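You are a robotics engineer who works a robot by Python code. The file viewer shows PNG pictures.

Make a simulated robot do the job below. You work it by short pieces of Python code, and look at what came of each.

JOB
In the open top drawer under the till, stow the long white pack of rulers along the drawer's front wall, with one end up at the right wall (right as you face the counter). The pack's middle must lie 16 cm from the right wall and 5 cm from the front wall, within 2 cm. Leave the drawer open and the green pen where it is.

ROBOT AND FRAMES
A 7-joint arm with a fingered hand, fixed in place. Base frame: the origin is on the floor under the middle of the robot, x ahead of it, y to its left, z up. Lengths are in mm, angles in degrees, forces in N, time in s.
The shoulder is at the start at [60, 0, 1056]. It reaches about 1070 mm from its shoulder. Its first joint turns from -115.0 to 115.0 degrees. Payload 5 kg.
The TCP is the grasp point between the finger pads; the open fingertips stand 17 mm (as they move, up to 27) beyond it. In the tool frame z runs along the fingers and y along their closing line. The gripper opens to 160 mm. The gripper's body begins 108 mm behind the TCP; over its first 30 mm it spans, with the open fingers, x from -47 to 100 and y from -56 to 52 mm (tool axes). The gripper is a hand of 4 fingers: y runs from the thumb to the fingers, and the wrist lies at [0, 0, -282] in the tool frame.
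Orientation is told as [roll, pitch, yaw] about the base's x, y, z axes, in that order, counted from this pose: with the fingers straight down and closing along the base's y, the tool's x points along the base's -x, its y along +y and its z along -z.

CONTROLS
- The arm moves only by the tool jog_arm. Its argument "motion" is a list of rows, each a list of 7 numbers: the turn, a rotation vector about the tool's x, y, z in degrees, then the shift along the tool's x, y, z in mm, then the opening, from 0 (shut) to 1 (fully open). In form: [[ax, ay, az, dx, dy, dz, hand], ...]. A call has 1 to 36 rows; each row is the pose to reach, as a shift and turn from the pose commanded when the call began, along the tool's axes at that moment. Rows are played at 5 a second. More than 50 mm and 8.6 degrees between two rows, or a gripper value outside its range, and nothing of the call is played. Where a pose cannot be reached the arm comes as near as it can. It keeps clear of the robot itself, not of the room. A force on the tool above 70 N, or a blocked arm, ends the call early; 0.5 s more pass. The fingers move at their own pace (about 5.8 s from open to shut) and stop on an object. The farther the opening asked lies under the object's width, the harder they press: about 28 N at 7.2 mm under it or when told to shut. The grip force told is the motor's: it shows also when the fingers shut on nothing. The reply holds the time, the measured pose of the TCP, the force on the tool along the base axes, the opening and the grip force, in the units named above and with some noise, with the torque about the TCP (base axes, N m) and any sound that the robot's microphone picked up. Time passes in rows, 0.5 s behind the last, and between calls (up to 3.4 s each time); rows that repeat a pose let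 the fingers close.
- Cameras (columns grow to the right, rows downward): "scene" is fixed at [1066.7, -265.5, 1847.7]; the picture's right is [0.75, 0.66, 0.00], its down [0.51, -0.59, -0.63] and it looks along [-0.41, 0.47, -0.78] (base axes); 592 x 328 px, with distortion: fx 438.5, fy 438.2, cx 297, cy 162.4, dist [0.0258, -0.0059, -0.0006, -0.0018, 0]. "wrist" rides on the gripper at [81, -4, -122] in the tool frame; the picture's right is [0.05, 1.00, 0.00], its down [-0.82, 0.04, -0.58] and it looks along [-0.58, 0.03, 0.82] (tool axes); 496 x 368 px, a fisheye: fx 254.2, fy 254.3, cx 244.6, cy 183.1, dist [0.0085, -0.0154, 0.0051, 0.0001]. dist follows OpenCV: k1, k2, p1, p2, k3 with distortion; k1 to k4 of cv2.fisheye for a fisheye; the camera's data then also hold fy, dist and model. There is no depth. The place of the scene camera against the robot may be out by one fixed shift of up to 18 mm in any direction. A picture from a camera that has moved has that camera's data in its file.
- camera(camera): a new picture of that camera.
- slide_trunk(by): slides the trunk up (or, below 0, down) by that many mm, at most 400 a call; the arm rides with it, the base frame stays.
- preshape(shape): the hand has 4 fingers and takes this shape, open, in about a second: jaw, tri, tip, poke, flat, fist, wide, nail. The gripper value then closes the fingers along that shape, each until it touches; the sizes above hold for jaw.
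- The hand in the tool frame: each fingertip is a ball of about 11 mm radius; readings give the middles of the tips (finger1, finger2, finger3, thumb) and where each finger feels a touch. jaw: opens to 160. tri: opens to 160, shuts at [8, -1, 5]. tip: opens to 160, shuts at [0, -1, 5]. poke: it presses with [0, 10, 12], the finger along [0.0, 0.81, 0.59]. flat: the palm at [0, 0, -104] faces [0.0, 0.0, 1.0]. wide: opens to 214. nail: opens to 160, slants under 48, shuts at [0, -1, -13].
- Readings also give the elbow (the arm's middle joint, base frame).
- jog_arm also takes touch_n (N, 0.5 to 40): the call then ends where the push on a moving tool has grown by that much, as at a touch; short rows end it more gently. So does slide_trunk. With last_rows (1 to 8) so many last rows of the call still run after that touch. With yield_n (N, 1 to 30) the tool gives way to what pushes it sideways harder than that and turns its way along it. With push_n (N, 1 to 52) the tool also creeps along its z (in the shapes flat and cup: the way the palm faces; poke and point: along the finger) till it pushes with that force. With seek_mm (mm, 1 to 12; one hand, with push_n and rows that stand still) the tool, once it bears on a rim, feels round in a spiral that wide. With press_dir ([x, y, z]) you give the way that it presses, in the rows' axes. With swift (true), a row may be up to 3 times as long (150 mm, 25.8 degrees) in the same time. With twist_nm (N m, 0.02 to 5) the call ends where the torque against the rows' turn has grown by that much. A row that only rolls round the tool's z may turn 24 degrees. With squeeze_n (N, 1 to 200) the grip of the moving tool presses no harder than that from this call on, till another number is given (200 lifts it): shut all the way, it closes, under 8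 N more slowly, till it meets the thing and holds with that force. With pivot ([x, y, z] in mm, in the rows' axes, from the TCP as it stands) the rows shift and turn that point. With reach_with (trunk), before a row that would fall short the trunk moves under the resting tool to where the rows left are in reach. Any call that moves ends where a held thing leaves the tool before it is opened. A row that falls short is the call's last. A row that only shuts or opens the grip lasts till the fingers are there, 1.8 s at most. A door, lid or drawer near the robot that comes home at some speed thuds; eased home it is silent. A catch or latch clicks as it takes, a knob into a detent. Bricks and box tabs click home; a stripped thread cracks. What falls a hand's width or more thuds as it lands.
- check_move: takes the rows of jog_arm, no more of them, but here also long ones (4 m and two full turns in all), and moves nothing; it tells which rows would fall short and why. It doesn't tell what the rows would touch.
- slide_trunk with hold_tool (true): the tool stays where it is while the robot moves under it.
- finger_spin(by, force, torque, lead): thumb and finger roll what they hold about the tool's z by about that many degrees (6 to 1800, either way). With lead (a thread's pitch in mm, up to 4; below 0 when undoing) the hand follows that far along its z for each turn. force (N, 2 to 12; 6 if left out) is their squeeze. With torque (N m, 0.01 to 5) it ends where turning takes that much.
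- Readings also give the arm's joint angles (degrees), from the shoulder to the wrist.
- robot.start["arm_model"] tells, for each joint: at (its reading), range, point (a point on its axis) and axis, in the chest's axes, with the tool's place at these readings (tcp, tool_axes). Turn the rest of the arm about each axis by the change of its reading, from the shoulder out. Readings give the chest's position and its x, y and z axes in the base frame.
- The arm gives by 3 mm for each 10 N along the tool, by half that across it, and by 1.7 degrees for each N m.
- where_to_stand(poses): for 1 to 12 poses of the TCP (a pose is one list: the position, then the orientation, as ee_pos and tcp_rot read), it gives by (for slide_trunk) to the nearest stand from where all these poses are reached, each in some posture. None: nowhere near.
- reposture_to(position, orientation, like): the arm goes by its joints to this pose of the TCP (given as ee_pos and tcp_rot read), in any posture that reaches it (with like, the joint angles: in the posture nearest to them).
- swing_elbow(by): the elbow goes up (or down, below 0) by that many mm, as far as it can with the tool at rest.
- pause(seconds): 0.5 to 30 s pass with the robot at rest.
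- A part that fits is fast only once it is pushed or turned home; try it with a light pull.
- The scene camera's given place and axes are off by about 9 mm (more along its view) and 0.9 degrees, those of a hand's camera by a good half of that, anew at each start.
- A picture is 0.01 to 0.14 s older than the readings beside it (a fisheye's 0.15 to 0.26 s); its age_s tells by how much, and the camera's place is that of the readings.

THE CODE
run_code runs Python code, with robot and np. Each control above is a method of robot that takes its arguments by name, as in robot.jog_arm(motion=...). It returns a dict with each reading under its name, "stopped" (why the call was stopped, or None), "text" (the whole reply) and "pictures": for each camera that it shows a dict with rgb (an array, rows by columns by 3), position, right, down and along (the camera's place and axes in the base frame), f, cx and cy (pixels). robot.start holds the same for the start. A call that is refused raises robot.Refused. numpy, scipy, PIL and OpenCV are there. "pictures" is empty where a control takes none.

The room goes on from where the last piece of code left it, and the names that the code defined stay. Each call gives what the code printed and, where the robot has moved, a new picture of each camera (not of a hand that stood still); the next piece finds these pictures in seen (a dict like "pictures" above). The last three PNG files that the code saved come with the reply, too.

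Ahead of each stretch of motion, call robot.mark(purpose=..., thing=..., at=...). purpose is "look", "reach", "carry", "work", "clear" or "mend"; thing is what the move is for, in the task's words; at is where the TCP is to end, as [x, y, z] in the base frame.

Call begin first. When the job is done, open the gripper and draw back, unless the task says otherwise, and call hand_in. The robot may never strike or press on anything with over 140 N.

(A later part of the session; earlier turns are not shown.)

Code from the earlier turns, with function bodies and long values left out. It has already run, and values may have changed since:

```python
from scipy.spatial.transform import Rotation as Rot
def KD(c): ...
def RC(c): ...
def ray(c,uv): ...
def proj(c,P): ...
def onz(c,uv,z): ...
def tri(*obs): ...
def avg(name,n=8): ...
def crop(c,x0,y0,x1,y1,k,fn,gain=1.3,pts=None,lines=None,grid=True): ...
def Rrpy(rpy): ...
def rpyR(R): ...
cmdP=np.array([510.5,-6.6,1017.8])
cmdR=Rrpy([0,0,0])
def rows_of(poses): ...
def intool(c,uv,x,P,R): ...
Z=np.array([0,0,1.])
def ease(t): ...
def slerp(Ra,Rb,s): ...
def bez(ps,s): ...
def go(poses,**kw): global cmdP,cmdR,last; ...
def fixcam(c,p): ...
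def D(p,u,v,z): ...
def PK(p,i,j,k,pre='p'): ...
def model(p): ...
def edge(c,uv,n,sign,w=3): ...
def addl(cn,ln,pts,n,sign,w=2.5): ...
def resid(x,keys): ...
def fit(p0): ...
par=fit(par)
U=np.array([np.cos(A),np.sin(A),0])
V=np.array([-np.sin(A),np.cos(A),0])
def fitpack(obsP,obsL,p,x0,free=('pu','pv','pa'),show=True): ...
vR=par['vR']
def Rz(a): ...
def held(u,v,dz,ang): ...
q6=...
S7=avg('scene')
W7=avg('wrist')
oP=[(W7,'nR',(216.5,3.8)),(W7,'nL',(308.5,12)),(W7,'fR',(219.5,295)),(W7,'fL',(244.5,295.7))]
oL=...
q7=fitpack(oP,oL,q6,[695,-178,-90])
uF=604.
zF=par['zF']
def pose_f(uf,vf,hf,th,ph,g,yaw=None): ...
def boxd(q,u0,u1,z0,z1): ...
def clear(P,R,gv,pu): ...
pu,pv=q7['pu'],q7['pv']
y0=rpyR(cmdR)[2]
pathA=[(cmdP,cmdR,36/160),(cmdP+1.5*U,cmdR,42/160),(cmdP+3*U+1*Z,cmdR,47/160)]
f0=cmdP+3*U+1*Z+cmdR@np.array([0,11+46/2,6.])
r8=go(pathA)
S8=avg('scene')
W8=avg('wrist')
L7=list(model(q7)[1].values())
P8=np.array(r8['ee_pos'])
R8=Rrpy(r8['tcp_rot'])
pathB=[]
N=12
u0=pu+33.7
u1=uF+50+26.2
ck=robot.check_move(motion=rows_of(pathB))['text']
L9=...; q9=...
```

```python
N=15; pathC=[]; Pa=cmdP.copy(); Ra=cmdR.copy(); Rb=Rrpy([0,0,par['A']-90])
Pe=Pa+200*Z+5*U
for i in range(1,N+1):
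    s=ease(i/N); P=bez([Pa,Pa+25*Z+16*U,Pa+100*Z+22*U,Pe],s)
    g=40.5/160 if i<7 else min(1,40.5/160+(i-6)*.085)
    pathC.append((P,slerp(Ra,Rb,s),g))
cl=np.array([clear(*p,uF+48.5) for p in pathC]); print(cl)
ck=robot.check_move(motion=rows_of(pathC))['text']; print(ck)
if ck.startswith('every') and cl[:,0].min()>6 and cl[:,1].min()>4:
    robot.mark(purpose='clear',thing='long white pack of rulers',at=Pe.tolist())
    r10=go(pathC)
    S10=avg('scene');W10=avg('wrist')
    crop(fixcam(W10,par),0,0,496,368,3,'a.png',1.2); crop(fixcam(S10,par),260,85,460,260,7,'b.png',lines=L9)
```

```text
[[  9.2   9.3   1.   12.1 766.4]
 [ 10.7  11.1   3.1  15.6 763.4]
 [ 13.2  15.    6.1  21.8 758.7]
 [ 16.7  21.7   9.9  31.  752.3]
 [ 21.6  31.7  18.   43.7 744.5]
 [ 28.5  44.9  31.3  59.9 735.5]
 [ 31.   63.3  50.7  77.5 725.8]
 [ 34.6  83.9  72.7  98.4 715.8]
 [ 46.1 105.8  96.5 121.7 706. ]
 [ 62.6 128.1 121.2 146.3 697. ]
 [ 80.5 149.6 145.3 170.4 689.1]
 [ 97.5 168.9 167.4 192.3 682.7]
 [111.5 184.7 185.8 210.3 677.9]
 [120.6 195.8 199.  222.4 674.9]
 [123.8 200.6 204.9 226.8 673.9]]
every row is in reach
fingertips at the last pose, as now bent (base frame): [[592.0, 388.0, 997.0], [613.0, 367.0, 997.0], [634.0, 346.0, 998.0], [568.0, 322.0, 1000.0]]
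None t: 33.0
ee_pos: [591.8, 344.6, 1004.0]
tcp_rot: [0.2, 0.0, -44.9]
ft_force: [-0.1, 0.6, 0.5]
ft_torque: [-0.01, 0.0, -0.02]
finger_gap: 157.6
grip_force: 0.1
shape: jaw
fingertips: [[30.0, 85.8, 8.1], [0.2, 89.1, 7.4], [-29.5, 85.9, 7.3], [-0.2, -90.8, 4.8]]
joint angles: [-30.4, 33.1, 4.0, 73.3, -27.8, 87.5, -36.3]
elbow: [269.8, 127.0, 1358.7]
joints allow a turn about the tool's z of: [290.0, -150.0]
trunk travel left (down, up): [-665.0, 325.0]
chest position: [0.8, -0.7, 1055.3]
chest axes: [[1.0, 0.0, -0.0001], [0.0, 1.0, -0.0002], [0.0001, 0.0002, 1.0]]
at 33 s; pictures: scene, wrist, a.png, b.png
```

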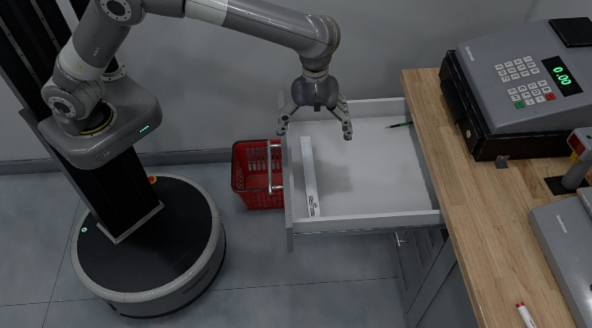

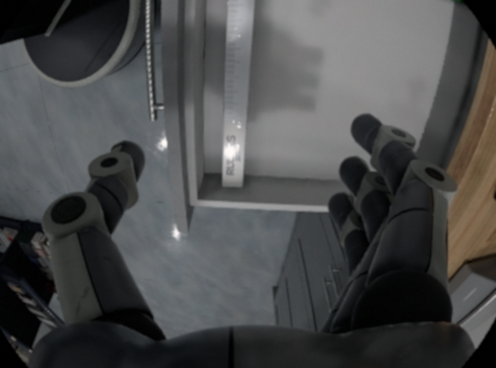

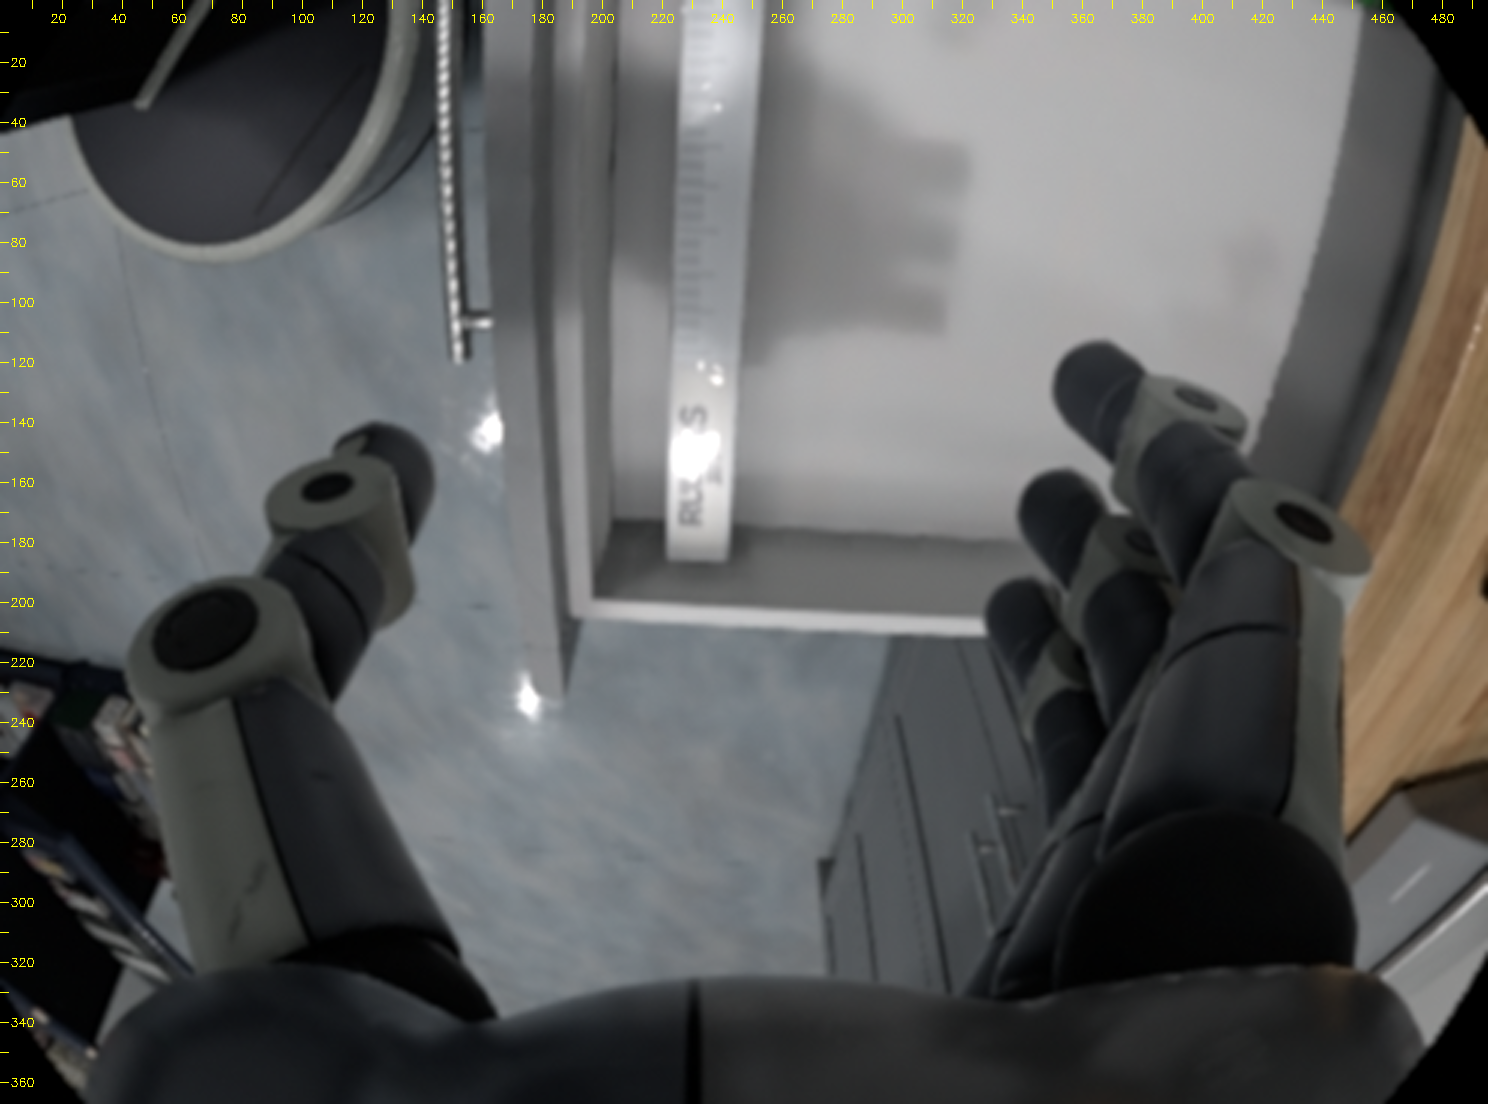

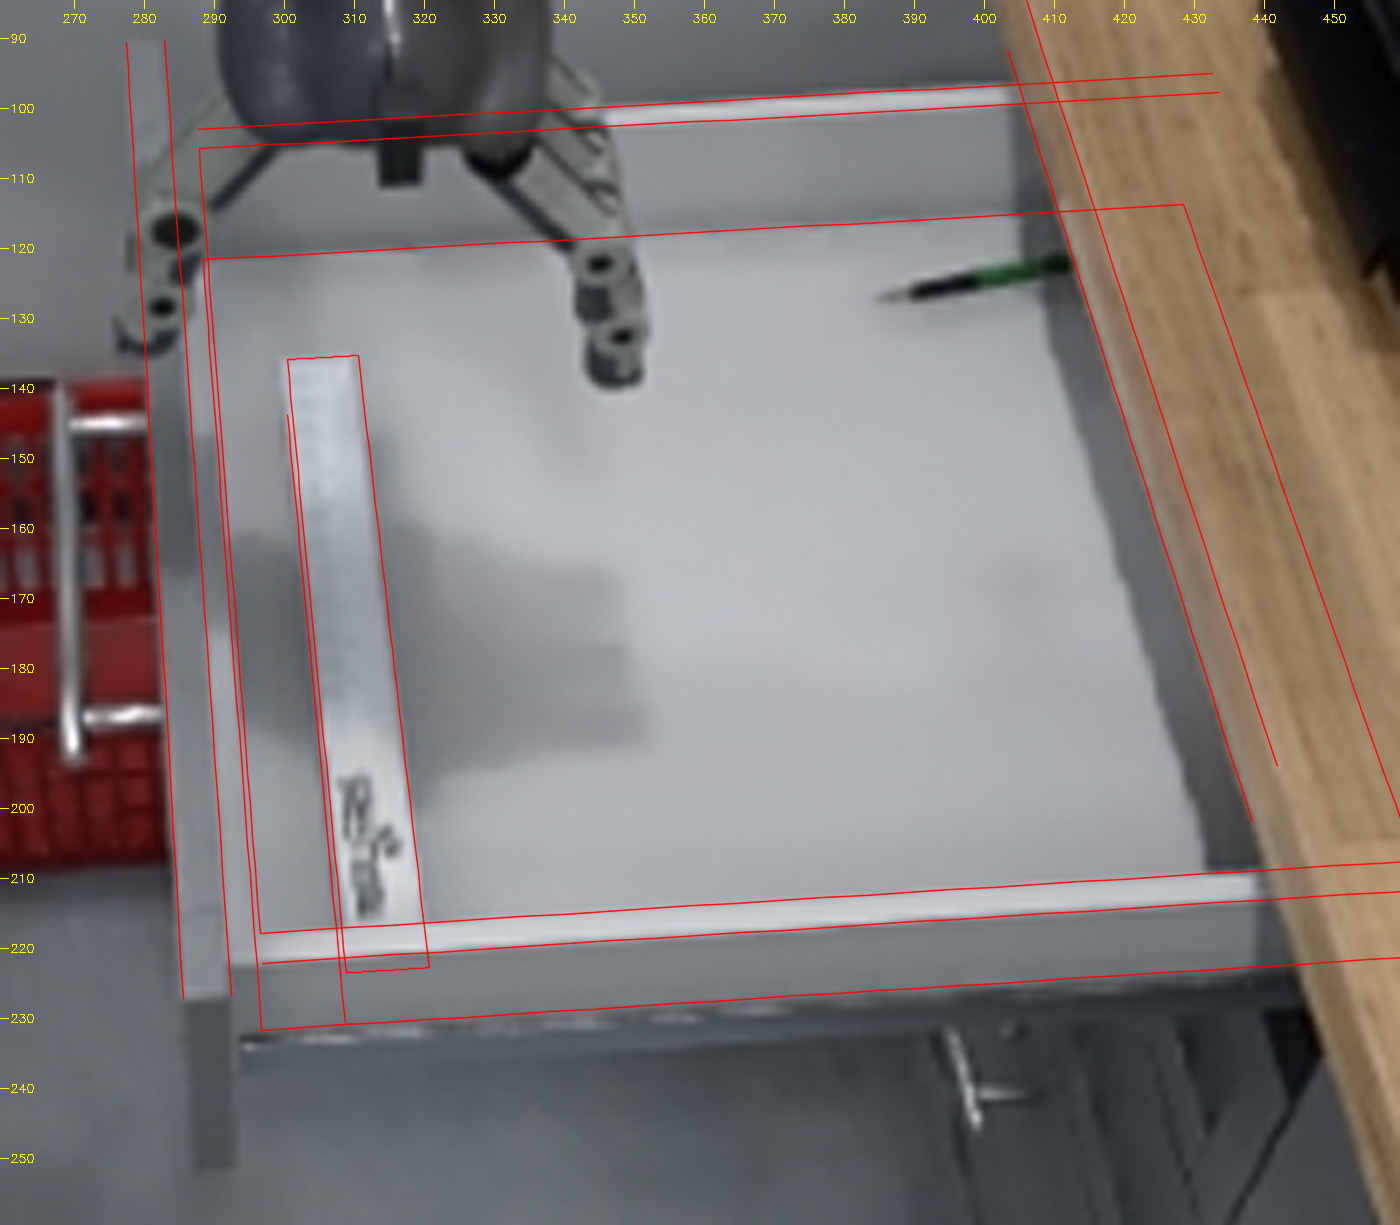

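```python
oP=[(W10,'fR',(221.5,185.7)),(W10,'fL',(241.8,186.3)),(S10,'nR',(299.7,135.7)),(S10,'nL',(309.8,135.2))]
oL=[(W10,'pR',edge(W10,q,(1,0),1,2)) for q in [(225.5,25),(223.5,80),(221.8,170)]]+[(W10,'pL',edge(W10,q,(1,0),-1,2)) for q in [(252.5,25),(248,80),(243,170)]]
oL+=[(W10,'Fb',edge(W10,q,(1,0),1,2)) for q in [(203,110),(203,150)]]+[(W10,'Fti',edge(W10,q,(1,0),-1,2)) for q in [(193.5,120),(196,185)]]
oL+=[(W10,'Rb',edge(W10,q,(0,1),-1,2)) for q in [(212,173),(270,176),(320,178.5)]]+[(W10,'Rti',edge(W10,q,(0,1),1,2)) for q in [(212,199.5),(270,203),(320,205)]]
q=fitpack(oP,oL,q9,[654,-178,-90,604,-340],('pu','pv','pa','uF','vR'))
print('from front',q['pu']-q['uF'],'from right',q['pv']-q['vR'],'end gap',q['pv']-q['L']/2-q['vR'])
c=fixcam(S10,par); print('pen tip shift',onz(c,(385,127),764)-onz(c,(383,127.1),764))
```

```text
{'pu': np.float64(651.1), 'pv': np.float64(-179.0), 'pa': np.float64(-89.8), 'uF': np.float64(601.0), 'vR': np.float64(-341.8)} [ 0.2 -0.3 -0.2  0.1 -0.4  0.3 -0.3  0.2  0.1 -0.2  0.1  0.2  0.3 -0.2
  0.5  0.5 -0.5 -0.3 -0.3 -0.5  0.   0.2  0.2  0.3]
from front 50.057333204480074 from right 162.84837762499356 end gap 2.2820386821569514
pen tip shift [4.8 4.7 0. ]
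at 33 s; pictures: none, as the robot has not moved
```

Request:
hand_in()

```text
Handed in.
```

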